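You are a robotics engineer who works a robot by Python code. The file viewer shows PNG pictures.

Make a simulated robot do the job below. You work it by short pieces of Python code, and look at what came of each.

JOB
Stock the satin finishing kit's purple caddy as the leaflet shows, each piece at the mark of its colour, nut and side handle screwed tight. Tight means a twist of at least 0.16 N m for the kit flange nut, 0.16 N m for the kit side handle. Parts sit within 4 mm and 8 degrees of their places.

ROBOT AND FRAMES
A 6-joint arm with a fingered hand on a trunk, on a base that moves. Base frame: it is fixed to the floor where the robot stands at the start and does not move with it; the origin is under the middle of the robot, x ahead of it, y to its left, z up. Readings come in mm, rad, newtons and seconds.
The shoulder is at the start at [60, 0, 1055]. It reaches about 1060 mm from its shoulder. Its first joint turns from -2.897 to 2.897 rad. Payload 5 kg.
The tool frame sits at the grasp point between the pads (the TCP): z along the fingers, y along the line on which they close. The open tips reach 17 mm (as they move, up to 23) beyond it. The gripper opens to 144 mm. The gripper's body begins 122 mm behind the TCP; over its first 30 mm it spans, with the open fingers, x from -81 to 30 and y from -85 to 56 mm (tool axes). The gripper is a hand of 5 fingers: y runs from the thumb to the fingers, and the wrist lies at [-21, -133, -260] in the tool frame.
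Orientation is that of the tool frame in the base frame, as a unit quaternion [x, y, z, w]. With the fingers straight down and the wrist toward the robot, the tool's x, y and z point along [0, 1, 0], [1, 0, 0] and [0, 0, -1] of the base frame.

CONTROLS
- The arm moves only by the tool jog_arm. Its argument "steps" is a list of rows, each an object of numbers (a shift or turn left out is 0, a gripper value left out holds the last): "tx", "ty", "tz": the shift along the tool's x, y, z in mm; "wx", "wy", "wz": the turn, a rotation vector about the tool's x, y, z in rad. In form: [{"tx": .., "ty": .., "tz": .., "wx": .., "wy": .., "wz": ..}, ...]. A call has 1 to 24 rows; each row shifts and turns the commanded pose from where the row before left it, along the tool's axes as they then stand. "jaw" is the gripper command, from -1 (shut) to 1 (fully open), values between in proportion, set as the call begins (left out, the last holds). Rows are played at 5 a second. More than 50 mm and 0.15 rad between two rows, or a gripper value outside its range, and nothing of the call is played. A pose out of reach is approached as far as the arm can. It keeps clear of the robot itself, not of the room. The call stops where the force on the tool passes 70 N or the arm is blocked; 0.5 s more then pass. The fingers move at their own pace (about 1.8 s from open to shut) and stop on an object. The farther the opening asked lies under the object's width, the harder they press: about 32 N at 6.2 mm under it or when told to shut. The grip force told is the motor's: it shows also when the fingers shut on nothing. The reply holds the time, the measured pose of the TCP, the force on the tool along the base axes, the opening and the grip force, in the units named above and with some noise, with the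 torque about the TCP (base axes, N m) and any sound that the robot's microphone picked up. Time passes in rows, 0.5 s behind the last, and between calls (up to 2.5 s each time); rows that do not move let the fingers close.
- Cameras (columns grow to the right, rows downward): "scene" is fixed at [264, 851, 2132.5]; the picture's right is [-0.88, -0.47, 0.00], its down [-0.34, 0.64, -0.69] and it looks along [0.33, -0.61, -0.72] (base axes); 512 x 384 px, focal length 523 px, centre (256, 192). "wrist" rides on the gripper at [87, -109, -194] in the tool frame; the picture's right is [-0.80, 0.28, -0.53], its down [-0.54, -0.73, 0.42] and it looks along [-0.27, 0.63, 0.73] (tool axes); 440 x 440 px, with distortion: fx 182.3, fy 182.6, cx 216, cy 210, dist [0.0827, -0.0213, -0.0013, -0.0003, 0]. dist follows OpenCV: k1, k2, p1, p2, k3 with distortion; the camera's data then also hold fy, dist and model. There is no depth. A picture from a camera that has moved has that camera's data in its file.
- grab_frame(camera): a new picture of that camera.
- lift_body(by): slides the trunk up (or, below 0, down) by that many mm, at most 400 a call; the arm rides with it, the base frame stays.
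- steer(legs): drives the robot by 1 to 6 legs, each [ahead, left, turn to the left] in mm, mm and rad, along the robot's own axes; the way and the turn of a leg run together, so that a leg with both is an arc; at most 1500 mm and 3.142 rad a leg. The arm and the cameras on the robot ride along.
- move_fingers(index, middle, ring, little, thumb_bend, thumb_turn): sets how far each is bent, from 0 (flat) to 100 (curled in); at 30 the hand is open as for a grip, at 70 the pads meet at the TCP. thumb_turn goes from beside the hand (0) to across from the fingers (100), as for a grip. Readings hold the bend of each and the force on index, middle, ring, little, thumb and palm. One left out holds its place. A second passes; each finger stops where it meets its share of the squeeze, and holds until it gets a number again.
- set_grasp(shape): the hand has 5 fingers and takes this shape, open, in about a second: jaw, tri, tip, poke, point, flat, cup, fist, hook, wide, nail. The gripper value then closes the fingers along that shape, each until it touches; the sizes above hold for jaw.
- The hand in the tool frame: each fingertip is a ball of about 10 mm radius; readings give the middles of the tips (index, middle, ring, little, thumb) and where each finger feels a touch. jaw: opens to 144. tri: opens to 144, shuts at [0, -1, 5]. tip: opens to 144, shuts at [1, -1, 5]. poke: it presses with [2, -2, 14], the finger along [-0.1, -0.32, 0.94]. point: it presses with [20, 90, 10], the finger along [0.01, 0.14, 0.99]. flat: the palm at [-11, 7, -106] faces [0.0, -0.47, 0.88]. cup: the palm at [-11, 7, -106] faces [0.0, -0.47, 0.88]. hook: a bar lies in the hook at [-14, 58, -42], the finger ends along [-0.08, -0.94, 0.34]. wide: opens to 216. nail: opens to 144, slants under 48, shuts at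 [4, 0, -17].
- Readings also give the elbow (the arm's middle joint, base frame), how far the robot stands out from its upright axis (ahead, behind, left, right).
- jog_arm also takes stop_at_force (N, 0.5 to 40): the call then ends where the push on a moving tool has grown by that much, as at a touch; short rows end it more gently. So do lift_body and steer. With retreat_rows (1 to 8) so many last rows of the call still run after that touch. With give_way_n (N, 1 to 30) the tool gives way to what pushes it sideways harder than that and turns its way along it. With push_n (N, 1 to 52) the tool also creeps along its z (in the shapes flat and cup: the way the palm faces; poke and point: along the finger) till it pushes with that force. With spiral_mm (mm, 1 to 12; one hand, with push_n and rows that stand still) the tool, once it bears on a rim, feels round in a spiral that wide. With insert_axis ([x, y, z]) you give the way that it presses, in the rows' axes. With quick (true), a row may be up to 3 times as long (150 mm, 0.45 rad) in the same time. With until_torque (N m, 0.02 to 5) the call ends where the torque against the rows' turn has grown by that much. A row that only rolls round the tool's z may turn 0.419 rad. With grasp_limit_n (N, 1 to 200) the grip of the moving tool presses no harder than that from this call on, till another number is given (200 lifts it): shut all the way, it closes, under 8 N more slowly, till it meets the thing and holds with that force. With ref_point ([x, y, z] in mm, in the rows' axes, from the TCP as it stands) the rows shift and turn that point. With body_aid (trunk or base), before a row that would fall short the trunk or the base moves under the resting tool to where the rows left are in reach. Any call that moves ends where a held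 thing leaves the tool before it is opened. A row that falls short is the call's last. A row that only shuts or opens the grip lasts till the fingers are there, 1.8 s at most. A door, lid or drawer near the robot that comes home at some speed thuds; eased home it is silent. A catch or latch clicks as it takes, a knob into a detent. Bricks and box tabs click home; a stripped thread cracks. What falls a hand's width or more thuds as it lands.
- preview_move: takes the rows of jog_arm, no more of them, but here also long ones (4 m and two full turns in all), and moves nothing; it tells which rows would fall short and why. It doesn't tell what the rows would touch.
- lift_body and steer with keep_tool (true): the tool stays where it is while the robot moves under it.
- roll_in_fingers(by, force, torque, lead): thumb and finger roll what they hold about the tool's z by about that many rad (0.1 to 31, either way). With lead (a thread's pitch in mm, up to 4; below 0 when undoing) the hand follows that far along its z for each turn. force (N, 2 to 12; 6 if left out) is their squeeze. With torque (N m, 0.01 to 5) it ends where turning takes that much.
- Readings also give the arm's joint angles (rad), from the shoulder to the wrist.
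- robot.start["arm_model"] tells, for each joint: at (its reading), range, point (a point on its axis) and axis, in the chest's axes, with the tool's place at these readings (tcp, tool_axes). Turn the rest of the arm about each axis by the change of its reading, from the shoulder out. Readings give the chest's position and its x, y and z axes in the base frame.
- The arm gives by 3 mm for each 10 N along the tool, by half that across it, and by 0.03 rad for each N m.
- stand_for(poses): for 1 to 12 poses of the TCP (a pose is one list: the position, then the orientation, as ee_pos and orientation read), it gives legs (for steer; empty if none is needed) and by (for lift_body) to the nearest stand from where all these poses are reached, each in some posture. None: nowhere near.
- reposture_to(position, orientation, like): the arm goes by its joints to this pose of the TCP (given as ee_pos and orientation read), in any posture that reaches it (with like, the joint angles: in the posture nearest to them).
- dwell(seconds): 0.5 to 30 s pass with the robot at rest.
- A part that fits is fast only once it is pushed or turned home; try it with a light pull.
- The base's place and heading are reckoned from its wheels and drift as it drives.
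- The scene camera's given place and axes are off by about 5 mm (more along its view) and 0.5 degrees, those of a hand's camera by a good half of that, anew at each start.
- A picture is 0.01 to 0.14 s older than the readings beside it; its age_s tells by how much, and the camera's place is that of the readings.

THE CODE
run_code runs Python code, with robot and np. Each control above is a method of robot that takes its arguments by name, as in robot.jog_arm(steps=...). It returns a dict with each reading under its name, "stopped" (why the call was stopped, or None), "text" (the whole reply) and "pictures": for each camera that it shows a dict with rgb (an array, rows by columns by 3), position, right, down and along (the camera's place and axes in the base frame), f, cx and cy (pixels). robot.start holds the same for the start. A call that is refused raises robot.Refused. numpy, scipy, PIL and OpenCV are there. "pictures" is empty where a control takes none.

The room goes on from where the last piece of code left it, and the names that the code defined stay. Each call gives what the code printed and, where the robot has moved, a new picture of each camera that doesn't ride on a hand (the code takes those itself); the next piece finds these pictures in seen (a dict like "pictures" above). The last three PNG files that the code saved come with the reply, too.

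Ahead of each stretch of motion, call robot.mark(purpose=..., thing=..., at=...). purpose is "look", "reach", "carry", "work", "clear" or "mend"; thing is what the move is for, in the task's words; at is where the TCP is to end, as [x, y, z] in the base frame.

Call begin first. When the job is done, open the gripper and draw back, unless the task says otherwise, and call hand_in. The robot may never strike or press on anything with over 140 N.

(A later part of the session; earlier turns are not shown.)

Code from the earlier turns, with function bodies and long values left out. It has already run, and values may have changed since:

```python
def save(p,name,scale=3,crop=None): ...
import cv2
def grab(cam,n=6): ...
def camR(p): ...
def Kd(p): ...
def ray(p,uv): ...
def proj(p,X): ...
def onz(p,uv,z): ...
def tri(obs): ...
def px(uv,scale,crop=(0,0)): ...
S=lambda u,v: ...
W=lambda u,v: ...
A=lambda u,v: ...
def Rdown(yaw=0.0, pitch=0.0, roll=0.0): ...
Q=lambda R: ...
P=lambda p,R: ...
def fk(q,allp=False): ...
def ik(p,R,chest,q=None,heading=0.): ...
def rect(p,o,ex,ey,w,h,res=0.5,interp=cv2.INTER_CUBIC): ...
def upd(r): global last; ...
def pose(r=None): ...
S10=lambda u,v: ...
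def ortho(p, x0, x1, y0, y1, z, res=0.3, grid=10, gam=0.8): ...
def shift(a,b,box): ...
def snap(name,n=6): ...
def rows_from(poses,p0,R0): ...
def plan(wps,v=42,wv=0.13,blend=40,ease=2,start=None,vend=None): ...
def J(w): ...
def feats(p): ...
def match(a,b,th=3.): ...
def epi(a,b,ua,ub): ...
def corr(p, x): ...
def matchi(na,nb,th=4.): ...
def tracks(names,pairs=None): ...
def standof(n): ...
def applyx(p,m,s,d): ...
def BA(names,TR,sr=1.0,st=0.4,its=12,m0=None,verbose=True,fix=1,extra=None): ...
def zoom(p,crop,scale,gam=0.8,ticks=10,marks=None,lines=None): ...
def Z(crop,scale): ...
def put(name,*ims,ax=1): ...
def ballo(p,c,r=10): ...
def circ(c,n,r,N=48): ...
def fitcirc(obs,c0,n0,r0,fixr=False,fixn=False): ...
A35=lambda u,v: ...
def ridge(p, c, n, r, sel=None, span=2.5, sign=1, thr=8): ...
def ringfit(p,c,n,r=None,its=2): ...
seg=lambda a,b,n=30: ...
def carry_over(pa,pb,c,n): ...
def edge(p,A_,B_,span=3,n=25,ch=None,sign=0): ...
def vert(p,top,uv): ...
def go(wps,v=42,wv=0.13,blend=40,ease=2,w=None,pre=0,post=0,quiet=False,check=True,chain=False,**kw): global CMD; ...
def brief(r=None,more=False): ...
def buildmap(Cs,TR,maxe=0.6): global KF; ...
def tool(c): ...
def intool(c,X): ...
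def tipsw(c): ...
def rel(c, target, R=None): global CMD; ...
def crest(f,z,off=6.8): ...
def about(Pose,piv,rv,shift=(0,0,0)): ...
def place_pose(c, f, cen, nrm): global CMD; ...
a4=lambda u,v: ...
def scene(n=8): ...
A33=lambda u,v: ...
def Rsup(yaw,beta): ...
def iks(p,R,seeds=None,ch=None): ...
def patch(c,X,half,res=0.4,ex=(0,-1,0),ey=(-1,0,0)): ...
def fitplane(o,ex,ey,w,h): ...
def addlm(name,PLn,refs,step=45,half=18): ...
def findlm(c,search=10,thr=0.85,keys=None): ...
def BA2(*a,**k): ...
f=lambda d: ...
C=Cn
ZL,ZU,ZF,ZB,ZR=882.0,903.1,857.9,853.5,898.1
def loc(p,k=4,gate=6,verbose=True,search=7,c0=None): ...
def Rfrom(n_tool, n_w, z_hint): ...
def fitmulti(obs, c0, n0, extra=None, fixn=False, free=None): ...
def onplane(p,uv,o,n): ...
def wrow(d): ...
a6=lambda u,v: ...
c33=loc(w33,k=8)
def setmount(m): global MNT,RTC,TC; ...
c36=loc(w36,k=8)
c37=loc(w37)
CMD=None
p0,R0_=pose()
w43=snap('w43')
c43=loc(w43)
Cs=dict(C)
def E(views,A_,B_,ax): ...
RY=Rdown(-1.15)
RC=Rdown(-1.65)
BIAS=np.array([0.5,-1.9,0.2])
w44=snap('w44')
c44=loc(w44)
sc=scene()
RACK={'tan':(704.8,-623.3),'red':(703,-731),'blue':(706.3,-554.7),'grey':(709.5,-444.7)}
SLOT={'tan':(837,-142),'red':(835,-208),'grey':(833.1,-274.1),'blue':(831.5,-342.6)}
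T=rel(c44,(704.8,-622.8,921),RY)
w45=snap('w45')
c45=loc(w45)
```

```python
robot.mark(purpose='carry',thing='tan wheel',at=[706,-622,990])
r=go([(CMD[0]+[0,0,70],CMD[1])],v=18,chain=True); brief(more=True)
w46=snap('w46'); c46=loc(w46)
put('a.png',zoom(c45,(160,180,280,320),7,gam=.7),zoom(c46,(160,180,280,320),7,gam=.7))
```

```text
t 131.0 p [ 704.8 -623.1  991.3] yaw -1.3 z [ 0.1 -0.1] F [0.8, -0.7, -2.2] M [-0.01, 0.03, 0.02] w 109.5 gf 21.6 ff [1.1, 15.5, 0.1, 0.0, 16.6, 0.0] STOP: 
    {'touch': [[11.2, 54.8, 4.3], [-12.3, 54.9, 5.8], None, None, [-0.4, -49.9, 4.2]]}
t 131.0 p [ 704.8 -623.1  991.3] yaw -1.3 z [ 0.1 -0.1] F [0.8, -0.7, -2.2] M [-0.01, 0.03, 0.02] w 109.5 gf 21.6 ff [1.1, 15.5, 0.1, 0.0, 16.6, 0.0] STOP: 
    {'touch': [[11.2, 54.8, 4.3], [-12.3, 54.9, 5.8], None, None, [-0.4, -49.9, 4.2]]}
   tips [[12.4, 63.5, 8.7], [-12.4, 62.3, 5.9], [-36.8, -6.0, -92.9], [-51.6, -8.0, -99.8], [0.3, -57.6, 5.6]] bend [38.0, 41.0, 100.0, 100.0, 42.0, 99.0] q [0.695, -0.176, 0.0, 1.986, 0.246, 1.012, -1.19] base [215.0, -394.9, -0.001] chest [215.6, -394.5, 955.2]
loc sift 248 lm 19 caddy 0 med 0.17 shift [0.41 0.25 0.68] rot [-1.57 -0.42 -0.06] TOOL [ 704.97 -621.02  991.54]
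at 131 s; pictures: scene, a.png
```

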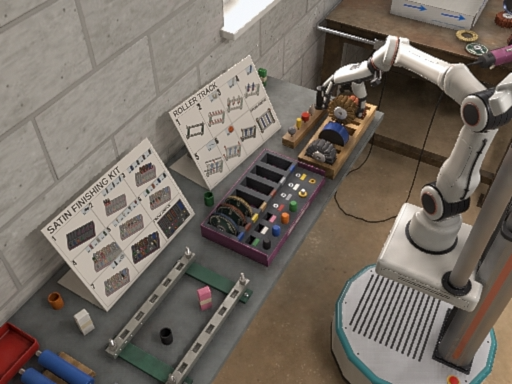

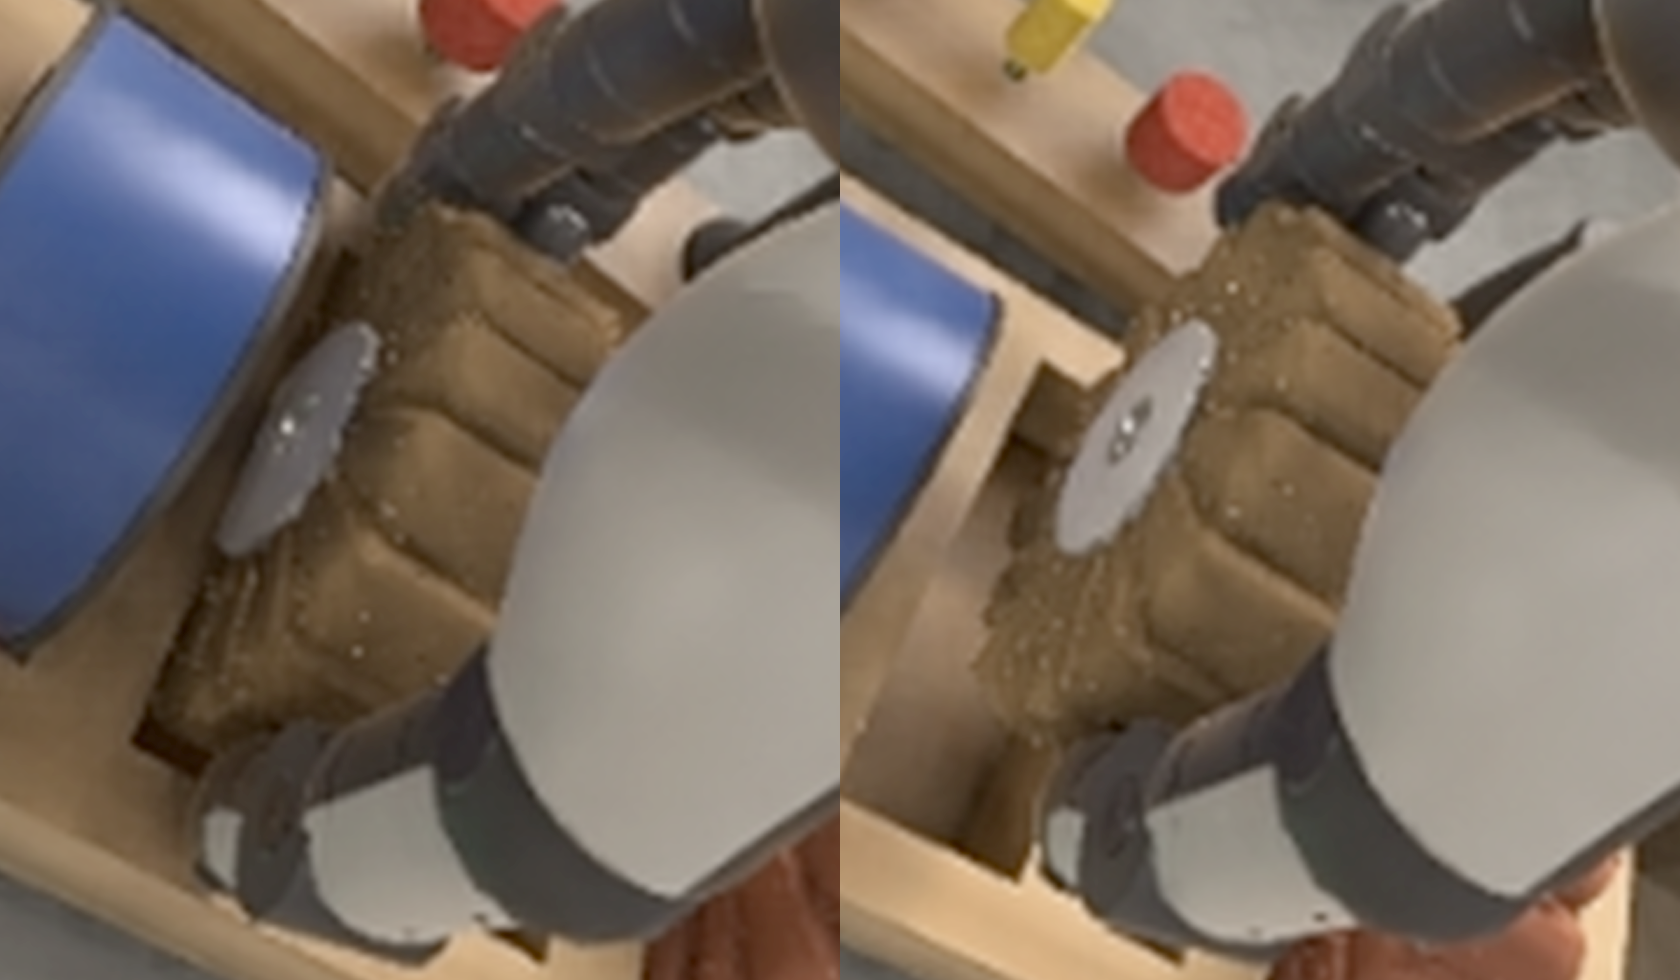

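```python
def ring_edge(p,c,n,r,span=2.0,thr=6):
    g=cv2.GaussianBlur(p['rgb'][...,2].astype(np.float32),(0,0),.6)
    U=proj(p,circ(c,n,r,72)); cen=proj(p,c); out=[]
    for i,u in enumerate(U):
        t=U[(i+1)%72]-U[i-1];t/=np.linalg.norm(t);nr=np.array([-t[1],t[0]]); nr*=np.sign(nr@(u-cen))
        s=np.linspace(-span,span,41);q=(u+s[:,None]*nr).astype(np.float32)
        d=-cv2.GaussianBlur(np.gradient(cv2.remap(g,q[None,:,0],q[None,:,1],cv2.INTER_CUBIC)[0])[None],(0,0),3)[0]*20/span;k=d.argmax()
        if 2<k<38 and d[k]>thr: out.append(q[k])
    return out
def hubfit(cams,c,n,r,fixr=False,fixn=False):
    for sp_ in (2.5,1.5):
        f=fitcirc([(p,ring_edge(p,c,n,r,sp_)) for p in cams],c,n,r,fixr=fixr,fixn=fixn); c,n,r=f[:3]
    return f
a=Z((160,180),7)
f=fitcirc([(c46,[a(u-840,v) for u,v in [(1200,321),(1216,350),(1195,440),(1140,520),(1075,553),(1056,520),(1085,420),(1150,345)]])],tool(c46)[0]+[2,19,-11],(.02,1,0),22.5,fixr=True,fixn=True); print(f)
h46=hubfit([c46],f[0],f[1],22.5,fixr=True); print(h46,intool(c46,h46[0]))
h44=hubfit([c44],np.array([705,-603,910.4]),np.array([.02,1,0]),22.5,fixr=True,fixn=True); print('before',h44)
h45=hubfit([c45],*carry_over(c46,c45,*h46[:2]),22.5,fixr=True); print('gripped',h45)
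T=rel(c46,(834.6,-139.7,976),RC)
robot.mark(purpose='carry',thing='tan wheel',at=T[0].round(1).tolist())
r=go([(CMD[0]+[0,0,54],CMD[1]),(T[0]+[0,0,68],T[1]),T],v=44,blend=16,chain=True)
w47=snap('w47'); c47=loc(w47)
h47=hubfit([c47],*carry_over(c46,c47,*h46[:2]),22.5,fixr=True); print(h47,intool(c47,h47[0]))
put('a.png',zoom(c47,(130,180,280,340),7,gam=.7,lines=[circ(*h47[:3])]))
```

```text
(array([ 694.63, -594.4 , 1004.15]), array([0.02, 1.  , 0.  ]), np.float64(22.500002601090912), np.float64(1.8621082037589154))
(array([ 701.5 , -598.31,  991.7 ]), array([0.02, 1.  , 0.02]), np.float64(22.49999852372225), np.float64(1.0948284561338748)) [22.62 -3.99 -0.2 ]
before (array([ 697.12, -598.14,  930.49]), array([0.02, 1.  , 0.  ]), np.float64(22.500002829591548), np.float64(1.1982935366475211))
gripped (array([ 700.49, -598.4 ,  923.01]), array([ 0.01,  1.  , -0.01]), np.float64(22.50000017867212), np.float64(0.8870143596570781))
t 135.3 p [ 833.8 -142.   975.4] yaw -1.5 z [-0.1 -0.1] F [-0.3, 0.0, -1.3] M [-0.01, 0.02, 0.03] w 109.1 gf 22.2 ff [1.3, 14.4, 0.0, 0.1, 15.9, 0.0] STOP: 
    {'touch': [[10.7, 54.7, 4.1], [-11.9, 54.9, 6.1], None, None, [-0.2, -49.7, 5.6]]}
loc sift 432 lm 37 caddy 11 med 0.12 shift [ 1.19  0.72 -1.09] rot [ 0.31 -1.38 -0.9 ] TOOL [ 833.4  -139.73  974.58]
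(array([ 830.51, -117.16,  974.02]), array([0.01, 1.  , 0.04]), np.float64(22.499999914075747), np.float64(0.7713129819462261)) [22.49 -3.46  0.58]
at 135 s; pictures: scene, a.png
```

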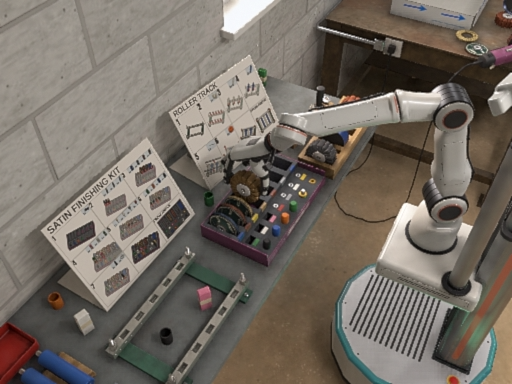

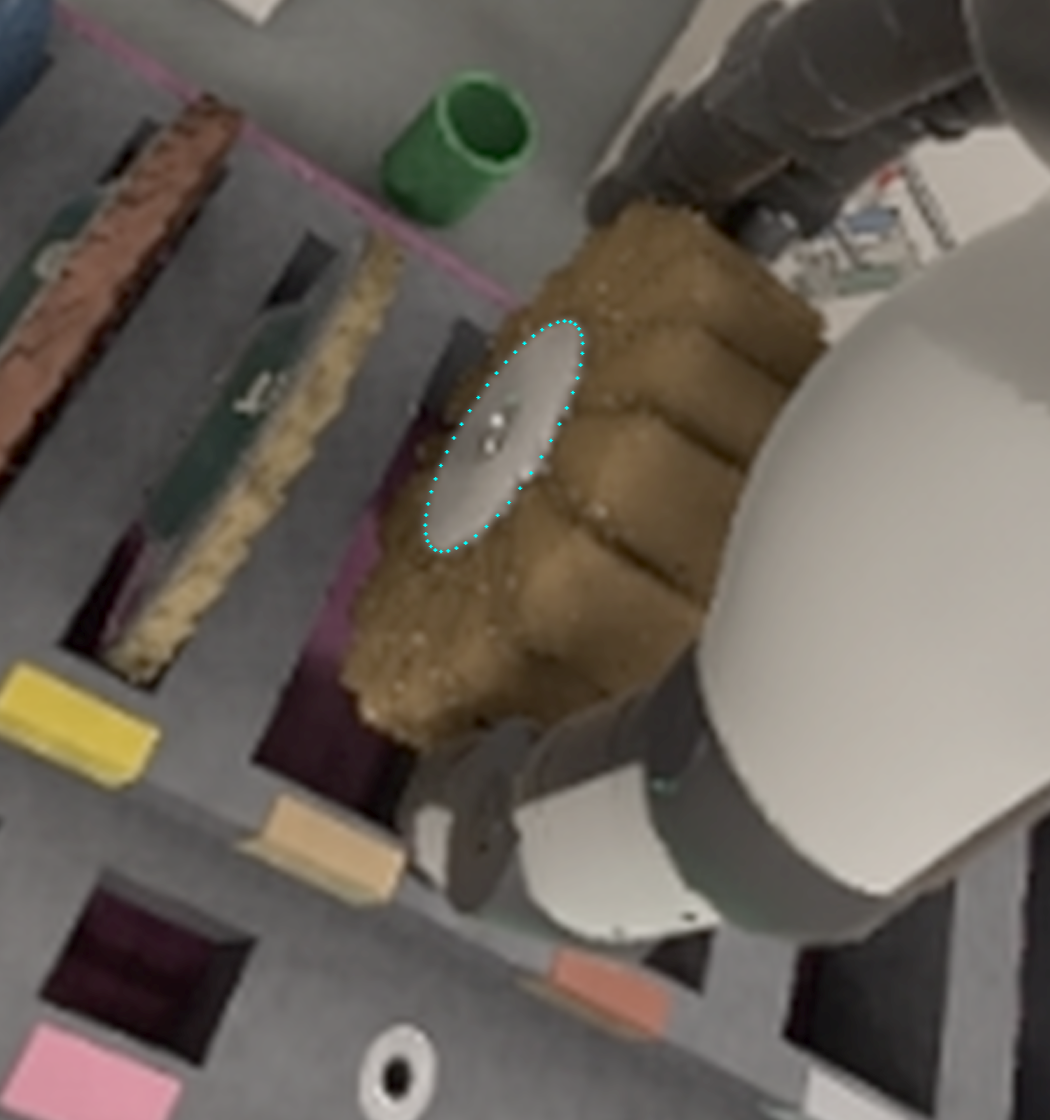

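```python
import inspect
print(CMD)
print(tool(c47))
put('a.png',zoom(c47,(0,0,440,440),2))
```

```text
(array([ 832.76, -141.83,  975.68]), array([[ 0.03,  1.  , -0.01],
       [ 1.  , -0.03,  0.  ],
       [ 0.  , -0.01, -1.  ]]))
(array([ 833.4 , -139.73,  974.58]), array([[ 0.03,  1.  , -0.  ],
       [ 1.  , -0.03,  0.  ],
       [ 0.  , -0.  , -1.  ]]))
at 135 s; pictures: a.png
```

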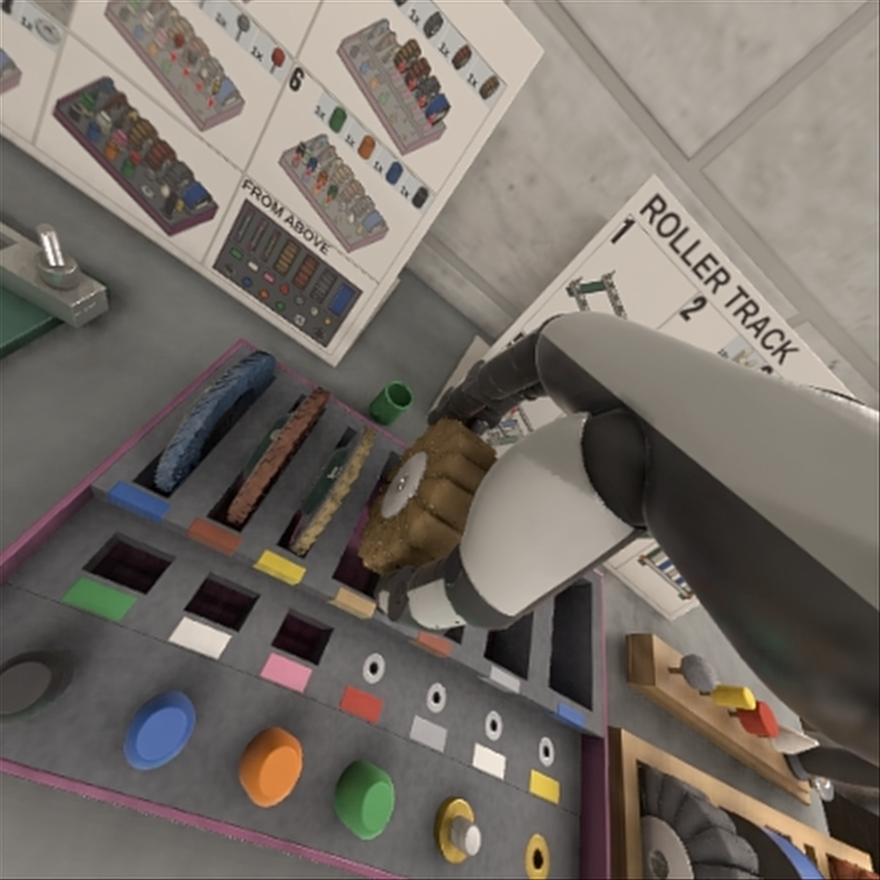

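```python
brief(more=True)
s=scene()
put('a.png',zoom(s,(150,100,400,300),4))
```

```text
t 135.3 p [ 833.8 -142.   975.4] yaw -1.5 z [-0.1 -0.1] F [-0.3, 0.0, -1.3] M [-0.01, 0.02, 0.03] w 109.1 gf 22.2 ff [1.3, 14.4, 0.0, 0.1, 15.9, 0.0] STOP: 
    {'touch': [[10.7, 54.7, 4.1], [-11.9, 54.9, 6.1], None, None, [-0.2, -49.7, 5.6]]}
   tips [[10.8, 63.5, 8.8], [-12.4, 62.3, 5.9], [-36.8, -6.0, -92.9], [-51.6, -8.0, -99.8], [0.7, -57.8, 5.6]] bend [38.0, 41.0, 100.0, 100.0, 42.0, 99.0] q [-0.506, 0.108, 0.0, 1.721, -0.684, 0.916, 0.52] base [215.0, -394.9, -0.001] chest [215.5, -391.4, 955.9]
at 135 s; pictures: a.png
```

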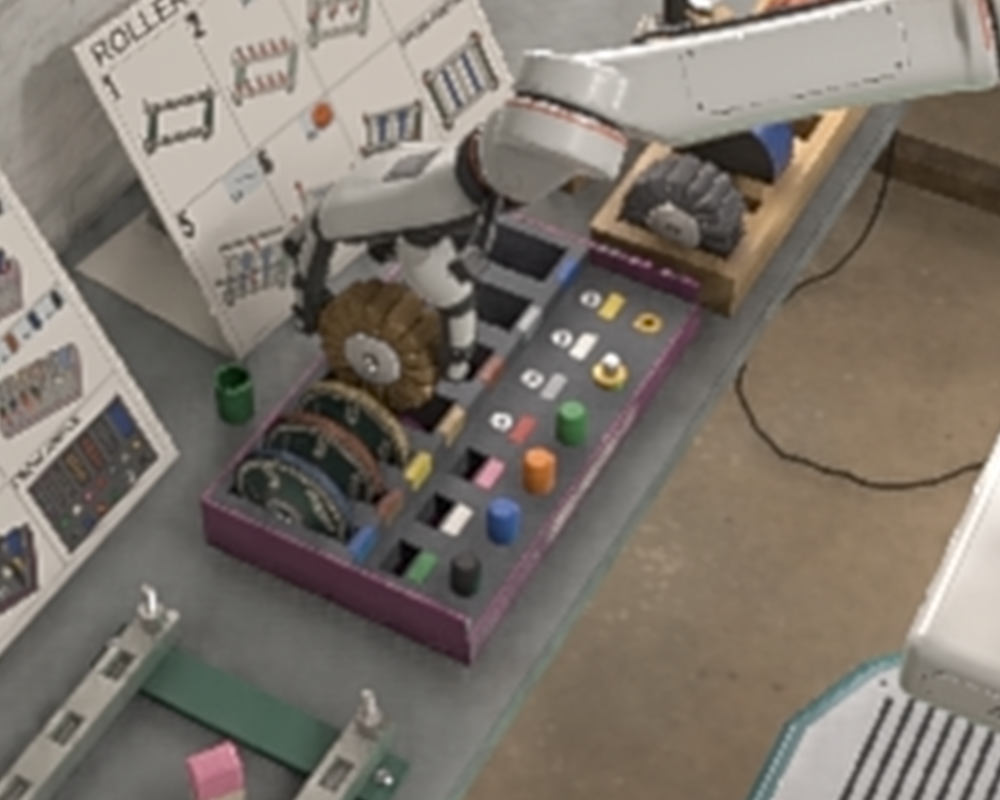

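```python
robot.mark(purpose='carry',thing='tan wheel',at=[835,-141,921])
T=rel(c47,(834.6,-139.7,918),RC)
print(T[0])
r=go([T],v=12,ease=1,chain=True,stop_at_force=6)
p=snap('w48'); c48=loc(p)
brief(more=True)
put('a.png',zoom(c48,(100,150,340,390),4))
```

```text
[ 833.96 -141.8   919.1 ]
t 138.3 p [ 833.9 -141.4  923.1] yaw -1.8 z [ 0.2 -0. ] F [-0.5, 0.6, 0.4] M [0.04, -0.11, -0.01] w 110.6 gf 22.1 ff [4.0, 15.0, 0.1, 0.0, 17.0, 0.0] STOP: stopped in row 6: the force on the tool changed by as much as was asked; the commanded pos
    {'touch': [[11.9, 60.9, 13.4], [-12.2, 55.2, 6.5], None, None, [0.4, -50.5, 4.7]]}
loc sift 311 lm 31 caddy 11 med 0.15 shift [0.32 0.55 0.68] rot [-0.69 -1.8   0.22] TOOL [ 834.15 -139.42  923.32]
t 138.3 p [ 833.9 -141.4  923.1] yaw -1.8 z [ 0.2 -0. ] F [-0.5, 0.6, 0.4] M [0.04, -0.11, -0.01] w 110.6 gf 22.1 ff [4.0, 15.0, 0.1, 0.0, 17.0, 0.0] STOP: stopped in row 6: the force on the tool changed by as much as was asked; the commanded pos
    {'touch': [[11.9, 60.9, 13.4], [-12.2, 55.2, 6.5], None, None, [0.4, -50.5, 4.7]]}
   tips [[12.4, 64.4, 8.6], [-12.4, 62.3, 5.9], [-36.8, -6.0, -92.9], [-51.6, -8.0, -99.8], [-0.1, -57.9, 5.2]] bend [36.0, 41.0, 100.0, 100.0, 42.0, 99.0] q [-0.508, 0.143, 0.0, 1.808, -0.721, 0.792, 0.653] base [215.0, -394.9, -0.001] chest [215.5, -391.4, 955.8]
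at 138 s; pictures: scene, a.png
```

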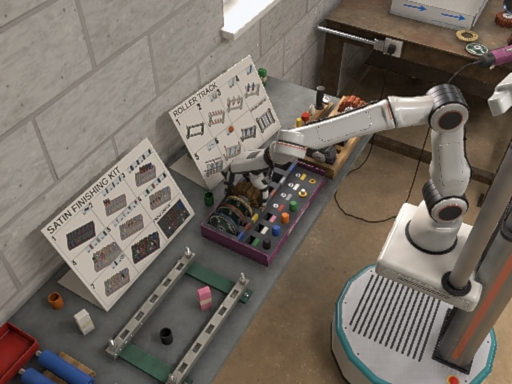

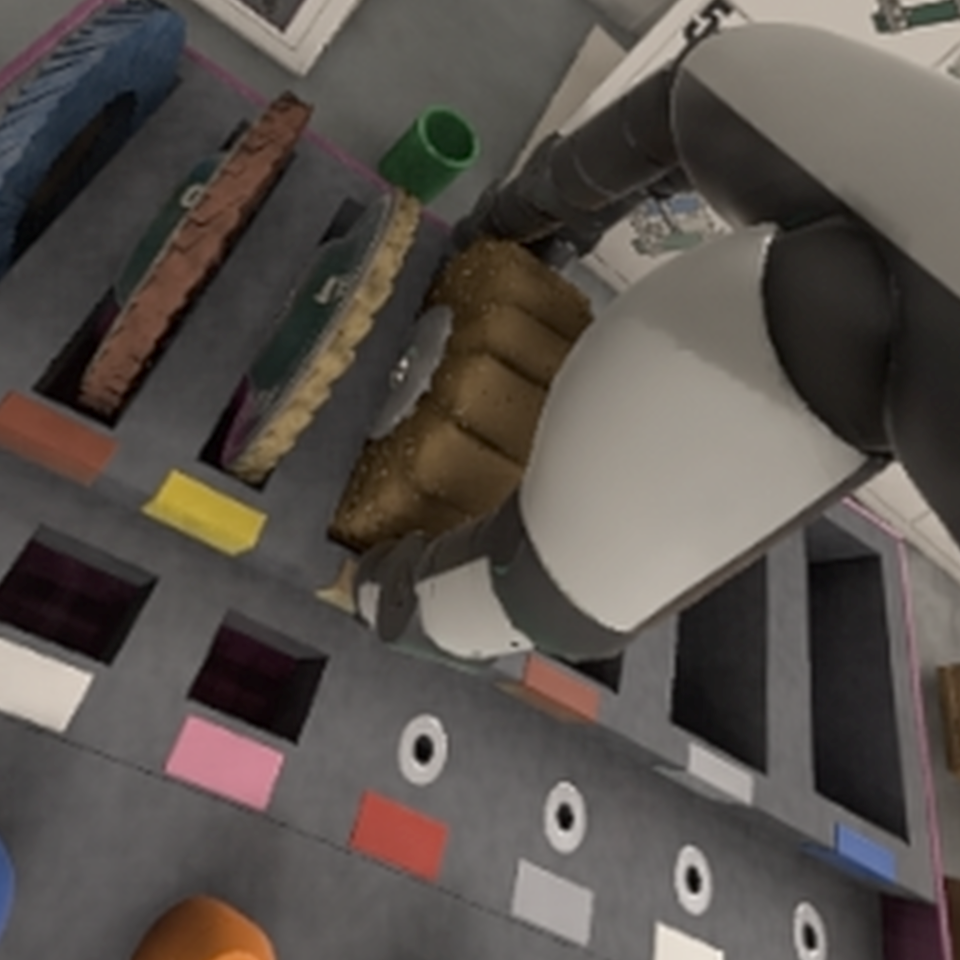

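```python
robot.mark(purpose='clear',thing='tan wheel',at=[834,-141,1000])
P0=pose()
go([P0[0]+[0,0,0.5]],w=126,post=2,quiet=True)
BIAS=np.array([0.5,-1.9,0.2])
robot.mark(purpose='reach',thing='red wheel',at=[701,-731,985])
tg=np.array([RACK['red'][0]-2.4,RACK['red'][1]+2.3,985])+BIAS
r=go([(P0[0]+[0,0,95],RC),(tg+[0,0,30],RY),(tg,RY)],chain=True,blend=30)
p=snap('w49'); c49=loc(p)
brief(more=True)
print(np.degrees(np.arctan2(RY[1,1],RY[0,1])))
put('a.png',zoom(c49,(0,0,440,440),2))
s=scene()
put('b.png',zoom(s,(190,150,340,270),6))
```

```text
t 145.1 p [ 702.6 -730.8  987.3] yaw -1.4 z [-0.2 -0.2] F [0.3, 0.4, -1.0] M [-0.03, 0.02, 0.01] w 131.6 gf 0.0 ff [0.0, 0.1, 0.0, 0.0, 0.0, 0.0] STOP: 
loc sift 348 lm 14 caddy 0 med 0.14 shift [ 1.08  0.37 -0.43] rot [ 0.82 -1.1   2.04] TOOL [ 702.11 -728.86  986.22]
t 145.1 p [ 702.6 -730.8  987.3] yaw -1.4 z [-0.2 -0.2] F [0.3, 0.4, -1.0] M [-0.03, 0.02, 0.01] w 131.6 gf 0.0 ff [0.0, 0.1, 0.0, 0.0, 0.0, 0.0] STOP: 
   tips [[12.2, 71.8, 7.1], [-13.1, 73.2, 5.9], [-34.5, -10.0, -78.9], [-52.1, -11.9, -88.3], [0.9, -73.6, 4.2]] bend [33.0, 35.0, 95.0, 96.0, 34.0, 98.0] q [0.874, 0.035, 0.0, 1.777, 0.278, 1.124, -1.41] base [215.0, -394.9, -0.001] chest [215.6, -395.1, 955.4]
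-1.15
at 145 s; pictures: scene, a.png, b.png
```

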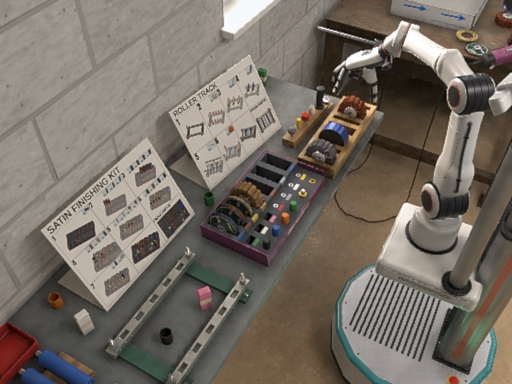

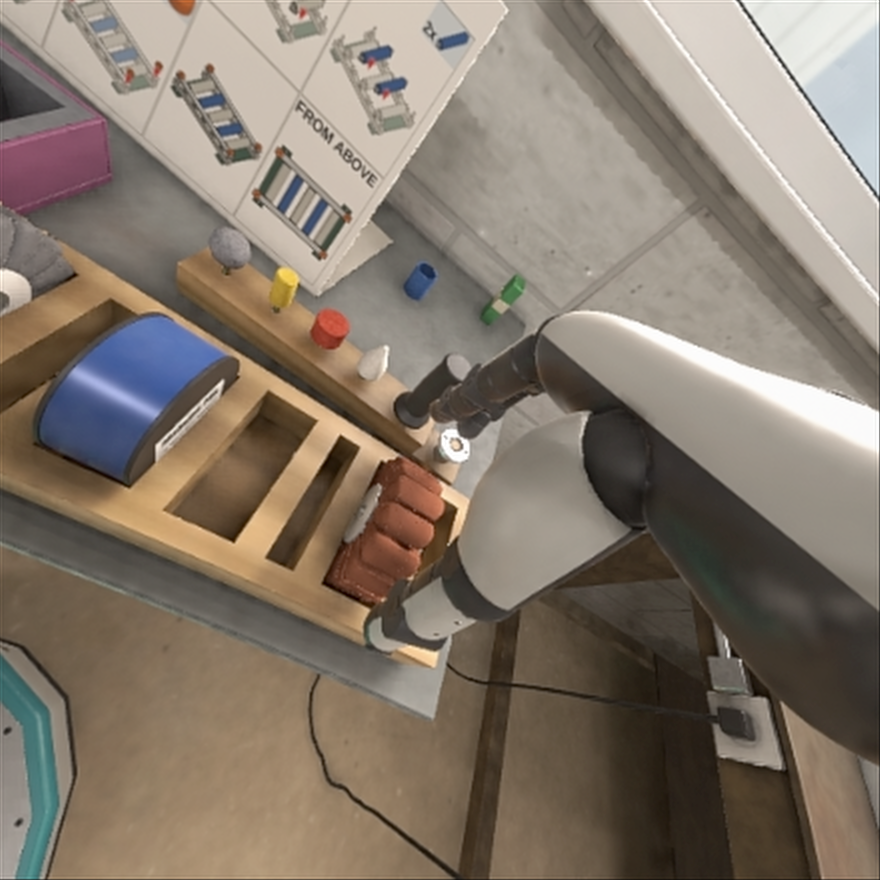

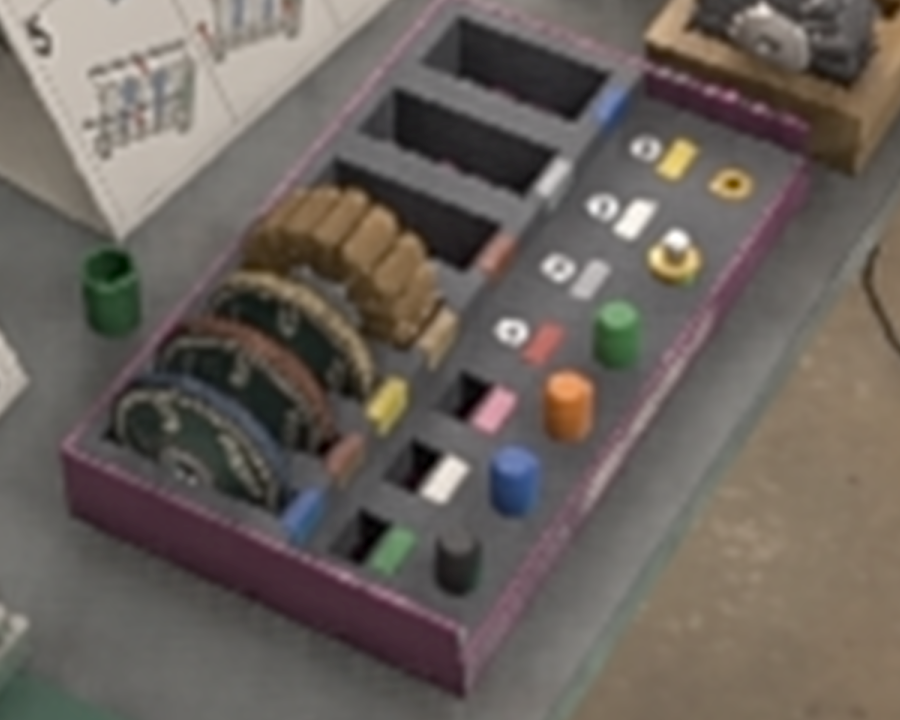

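```python
def wheel_lines(cx,cy,yaw,r=52.5,w=40,zc=910.4,sl=108,sw=44,zs=ZR):
    a=np.radians(yaw); n=np.array([-np.sin(a),np.cos(a),0]); e=np.array([np.cos(a),np.sin(a),0])
    c=np.array([cx,cy,zc]); s=np.array([cx,cy,zs])
    co=[s+e*i*sl/2+n*j*sw/2 for i,j in((1,1),(1,-1),(-1,-1),(-1,1))]
    L=np.vstack([np.linspace(co[i],co[(i+1)%4],20) for i in range(4)])
    return [circ(c+n*w/2,n,r),circ(c-n*w/2,n,r),L]
put('a.png',zoom(c49,(140,200,260,320),8,lines=wheel_lines(*RACK['red'],-1.15)))
put('b.png',zoom(c49,(0,130,140,270),7,lines=wheel_lines(*RACK['blue'],-1.15,r=50,w=46,zc=907.9,sl=103,sw=49)))
```

```text
at 145 s; pictures: a.png, b.png
```

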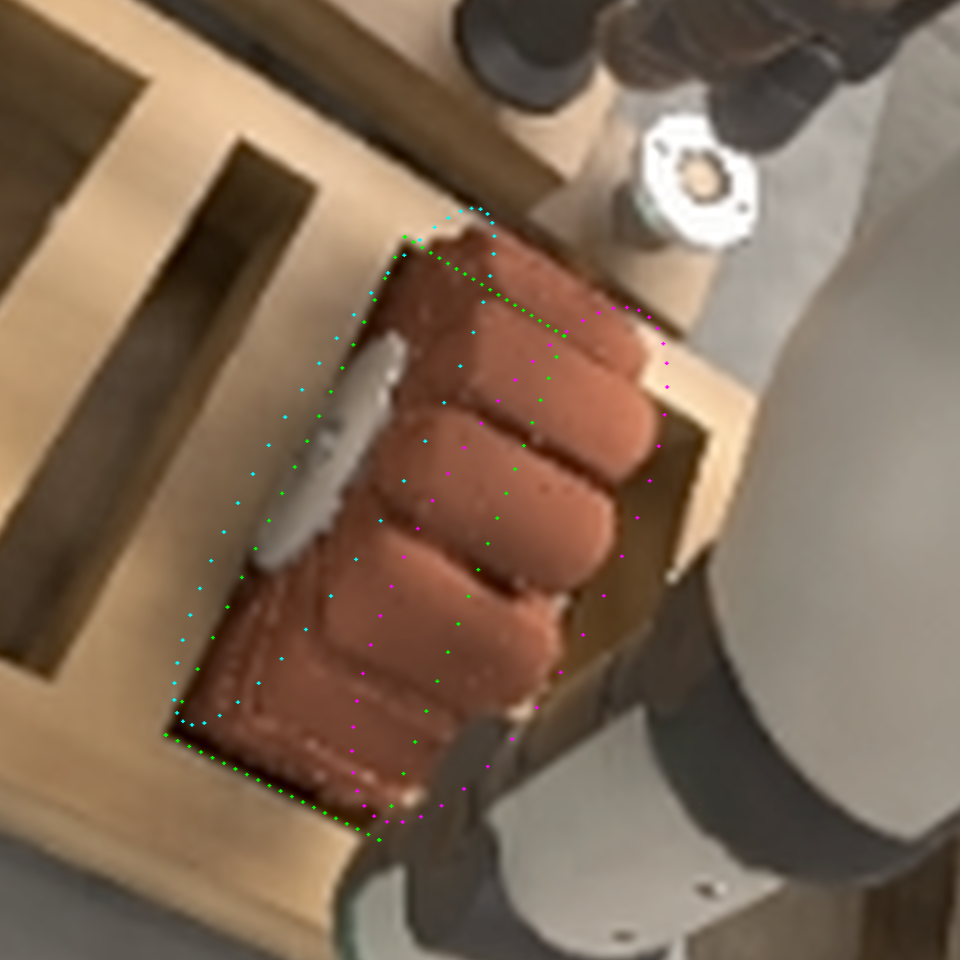

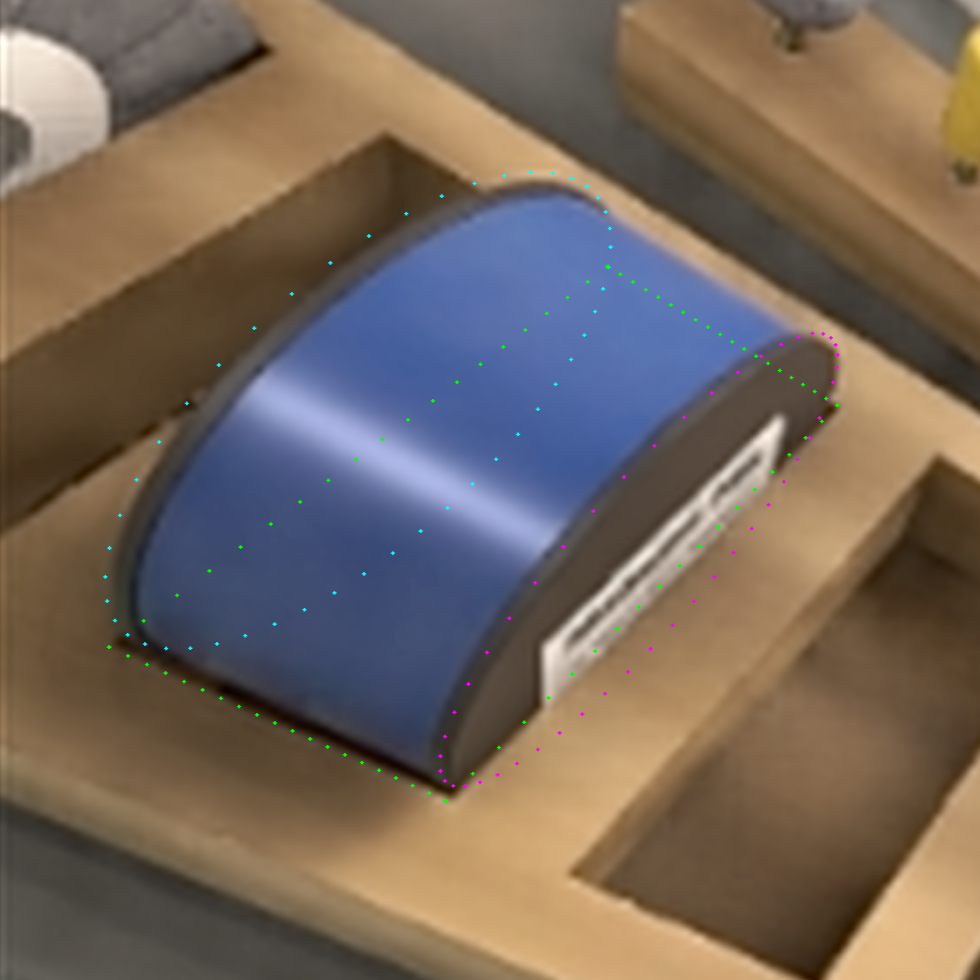

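```python
def grip_wheel(c,name,z=922,dx=-2.0,dy=0.5,lim=22):
    tg=np.array([RACK[name][0]+dx,RACK[name][1]+dy,z])
    robot.mark(purpose='reach',thing=name+' wheel',at=[round(float(a)) for a in tg])
    T=rel(c,tg,RY)
    r=go([T],v=24,chain=True,quiet=True)
    r=upd(robot.jog_arm(steps=[{'tx':0.}],jaw=-1,grasp_limit_n=lim))
    brief(more=True)
    return T
T=grip_wheel(c49,'red')
p=snap('w50'); c50=loc(p)
put('a.png',zoom(c50,(100,150,340,390),4))
```

```text
t 148.2 p [ 700.8 -731.8  922.7] yaw -1.0 z [0.  0.2] F [0.1, 0.0, 0.3] M [-0.03, 0.04, 0.0] w 105.3 gf 21.9 ff [2.5, 15.3, 0.1, 0.0, 18.1, 0.0] STOP: 
    {'mean force': [-0.41, -0.18, 0.16], 'touch': [[12.6, 57.8, 5.7], [-12.8, 56.4, 6.3], None, None, [0.9, -48.1, 5.9]]}
   tips [[10.9, 64.3, 7.9], [-13.2, 63.9, 5.5], [-34.7, -9.7, -84.6], [-50.2, -10.7, -94.2], [1.2, -56.7, 4.6]] bend [38.0, 40.0, 98.0, 99.0, 45.0, 99.0] q [0.885, 0.079, 0.0, 1.888, 0.405, 0.986, -1.504] base [215.0, -394.9, -0.001] chest [215.6, -395.2, 955.3]
loc sift 269 lm 9 caddy 0 med 0.17 shift [0.17 0.74 1.31] rot [ 0.81  0.31 -1.36] TOOL [ 700.33 -730.32  922.06]
at 148 s; pictures: scene, a.png
```

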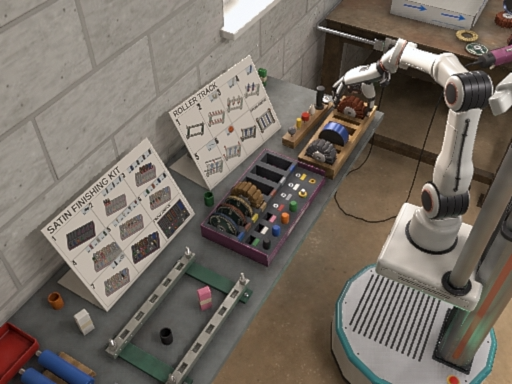

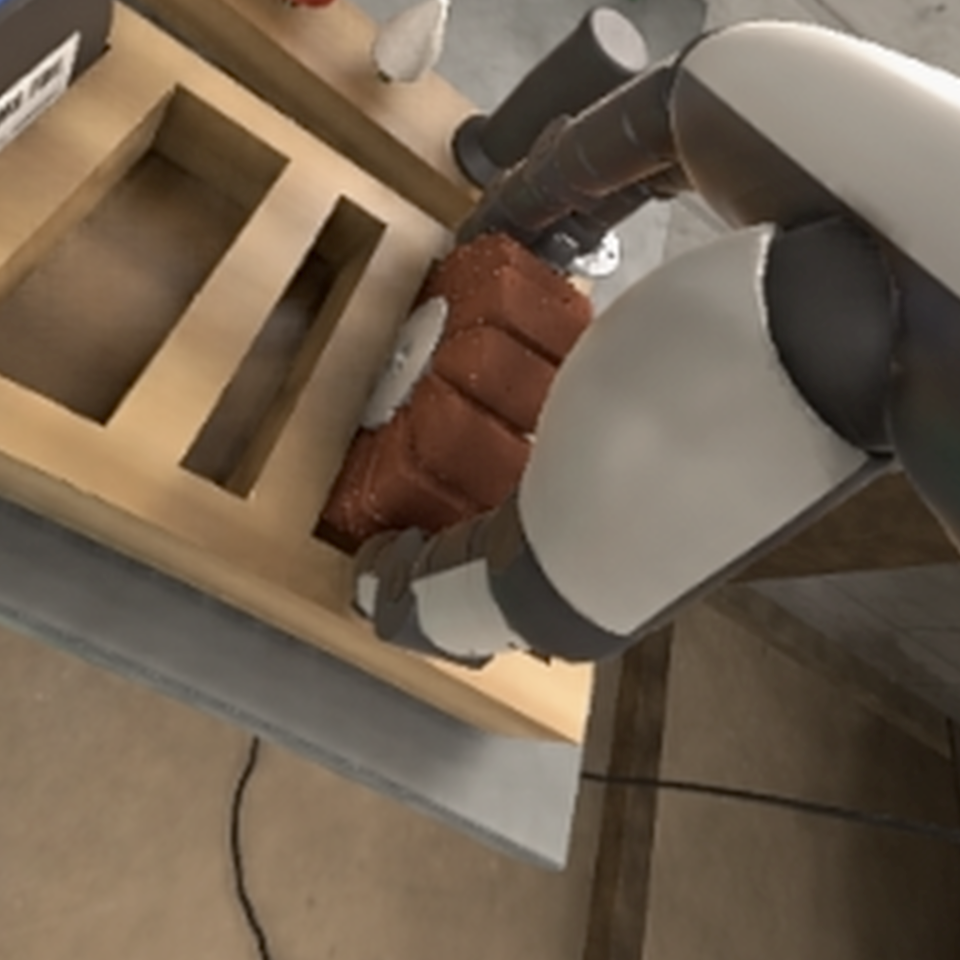

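```python
def carry_wheel(c,name,zh=976,zt=1044):
    pt,Rt=tool(c)
    off=np.array([RACK[name][0]+0.3,RACK[name][1],0])-np.array([pt[0],pt[1],0])
    tg=np.array([SLOT[name][0],SLOT[name][1],pt[2]])-off
    robot.mark(purpose='carry',thing=name+' wheel',at=[round(float(a)) for a in tg])
    P=CMD[0]
    go([(P+[0,0,zt-pt[2]],CMD[1]),(np.r_[tg[:2],zt]+BIAS,RC),(np.r_[tg[:2],zh]+BIAS,RC)],chain=True,v=36,blend=30)
    return tg
tg=carry_wheel(c50,'red'); print(tg)
p=snap('w51'); c51=loc(p)
brief(more=True)
def held_lines(c,cg,name,r=52.5,w=40,zc=910.4,sl=108,sw=44):
    pg,Rg=tool(cg); pn,Rn=tool(c)
    L=wheel_lines(*RACK[name],-1.15,r=r,w=w,zc=zc)[:2]
    L=[(l-pg)@Rg@Rn.T+pn for l in L]
    return L+[wheel_lines(*SLOT[name],-1.65,sl=sl,sw=sw,zs=ZU)[2]]
put('a.png',zoom(c51,(140,180,280,340),6,lines=held_lines(c51,c50,'red')))
```

```text
t 153.8 p [ 834.5 -209.8  974.9] yaw -1.8 z [0. 0.] F [0.4, -1.0, -1.6] M [0.0, 0.02, 0.01] w 104.7 gf 21.9 ff [2.1, 15.8, 0.0, 0.0, 17.1, 0.0] STOP: 
    {'touch': [[12.5, 56.9, 4.5], [-13.5, 57.1, 6.3], None, None, [-0.4, -48.6, 6.3]]}
[ 832.03 -207.32  922.06]
loc sift 345 lm 34 caddy 10 med 0.15 shift [-0.09  0.39 -0.71] rot [ 0.77 -1.72 -0.28] TOOL [ 834.18 -207.63  975.83]
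t 153.8 p [ 834.5 -209.8  974.9] yaw -1.8 z [0. 0.] F [0.4, -1.0, -1.6] M [0.0, 0.02, 0.01] w 104.7 gf 21.9 ff [2.1, 15.8, 0.0, 0.0, 17.1, 0.0] STOP: 
    {'touch': [[12.5, 56.9, 4.5], [-13.5, 57.1, 6.3], None, None, [-0.4, -48.6, 6.3]]}
   tips [[12.2, 64.9, 8.0], [-13.2, 63.9, 5.5], [-36.4, -5.8, -93.1], [-51.9, -8.3, -99.9], [-0.2, -55.7, 4.3]] bend [38.0, 40.0, 100.0, 100.0, 45.0, 99.0] q [-0.377, 0.03, 0.0, 1.808, -0.586, 0.85, 0.384] base [215.0, -394.9, -0.001] chest [215.8, -393.0, 954.6]
at 154 s; pictures: scene, a.png
```

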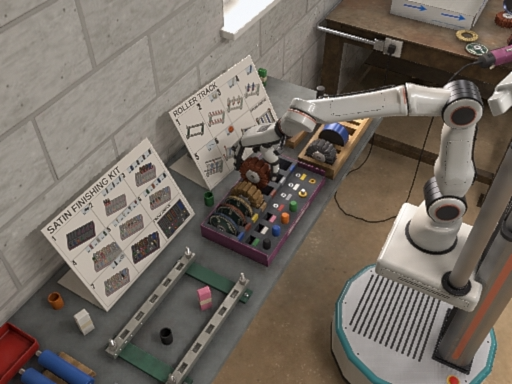

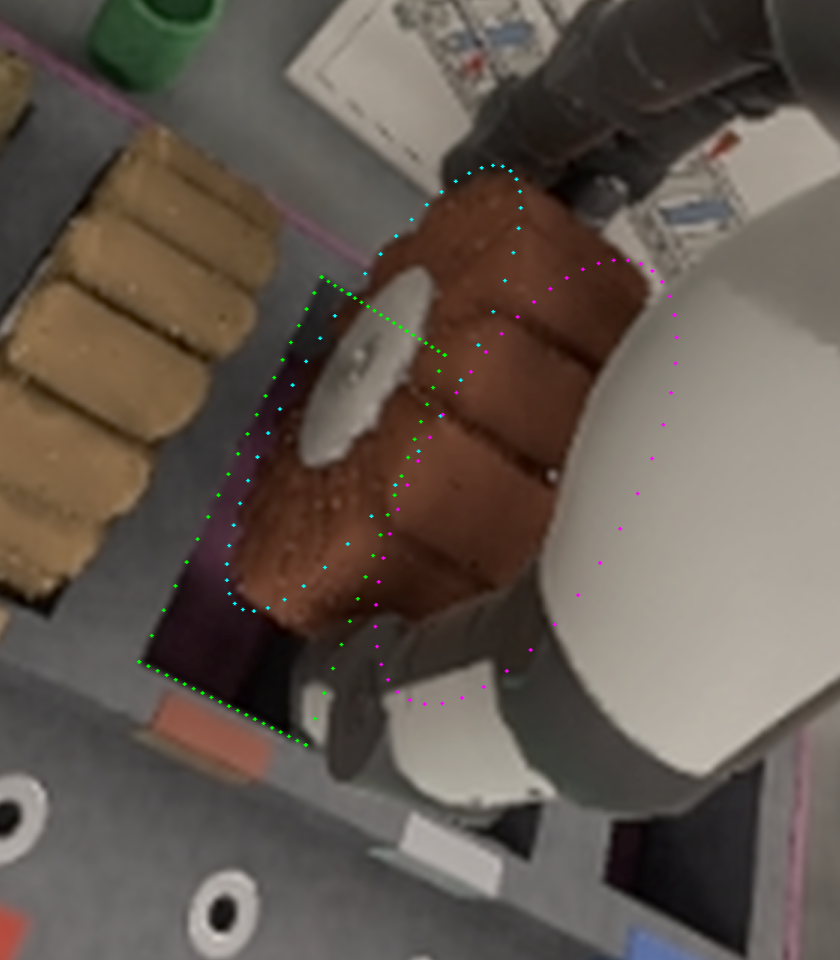

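```python
def seat_wheel(c,xy,z=921):
    T=rel(c,(xy[0],xy[1],z),RC)
    T1=(np.r_[T[0][:2],CMD[0][2]-10],T[1])
    return go([T1,T],v=12,ease=1,blend=5,chain=True,stop_at_force=6)
r=seat_wheel(c51,(831.3,-207.3))
p=snap('w52'); c52=loc(p)
put('a.png',zoom(c52,(100,150,340,390),4))
```

```text
t 156.3 p [ 830.8 -210.1  922.7] yaw -1.6 z [ 0.2 -0.1] F [-0.7, 1.8, 1.7] M [0.0, -0.23, 0.07] w 105.5 gf 22.6 ff [4.0, 17.5, 0.1, 0.1, 17.2, 0.0] STOP: 
    {'touch': [[11.5, 59.8, 10.4], [-12.8, 57.0, 7.0], None, None, [0.4, -47.5, 6.4]]}
loc sift 255 lm 26 caddy 10 med 0.2 shift [ 0.32  0.25 -0.35] rot [-1.94 -1.73 -1.16] TOOL [ 831.49 -207.43  922.86]
at 156 s; pictures: scene, a.png
```

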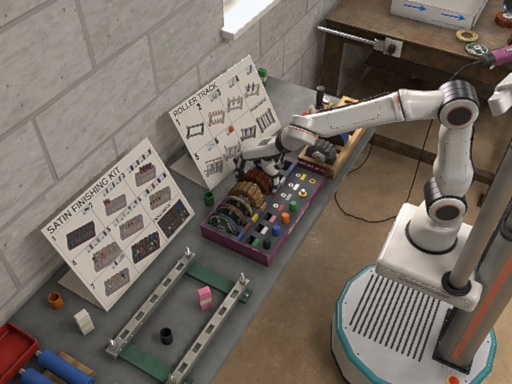

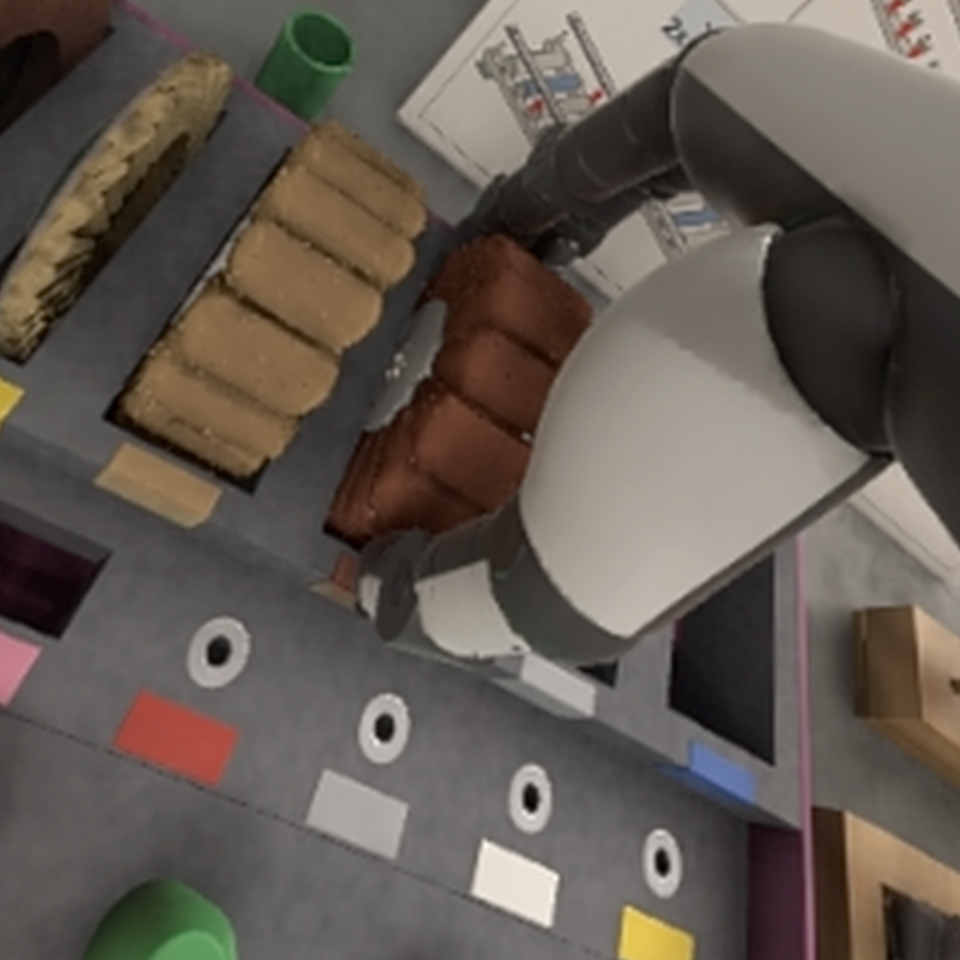

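```python
def next_wheel(prev,name,w=126):
    global CMD
    P0=pose()
    robot.mark(purpose='clear',thing=prev+' wheel',at=[round(float(a)) for a in P0[0]+[0,0,90]])
    go([P0[0]+[0,0,0.5]],w=w,post=1,quiet=True)
    tg=np.array([RACK[name][0]-2.4,RACK[name][1]+.5,985])+BIAS
    robot.mark(purpose='reach',thing=name+' wheel',at=[round(float(a)) for a in tg])
    return go([(P0[0]+[0,0,90],RC),(tg+[0,0,25],RY),(tg,RY)],chain=True,blend=30)
next_wheel('red','grey')
p=snap('w53'); c53=loc(p)
put('a.png',zoom(c53,(140,200,260,320),8,lines=wheel_lines(*RACK['grey'],-1.15)))
put('b.png',zoom(c53,(0,0,440,440),2))
```

```text
t 161.7 p [ 708.1 -444.4  985.4] yaw -1.1 z [-0.2  0.2] F [0.6, -0.2, 0.1] M [0.02, 0.0, 0.02] w 129.6 gf 0.0 ff [0.0, 0.1, 0.0, 0.0, 0.0, 0.0] STOP: 
loc sift 152 lm 21 caddy 5 med 0.19 shift [-0.25 -0.74  0.5 ] rot [-1.19 -0.17  1.17] TOOL [ 708.24 -443.09  984.26]
at 162 s; pictures: scene, a.png, b.png
```

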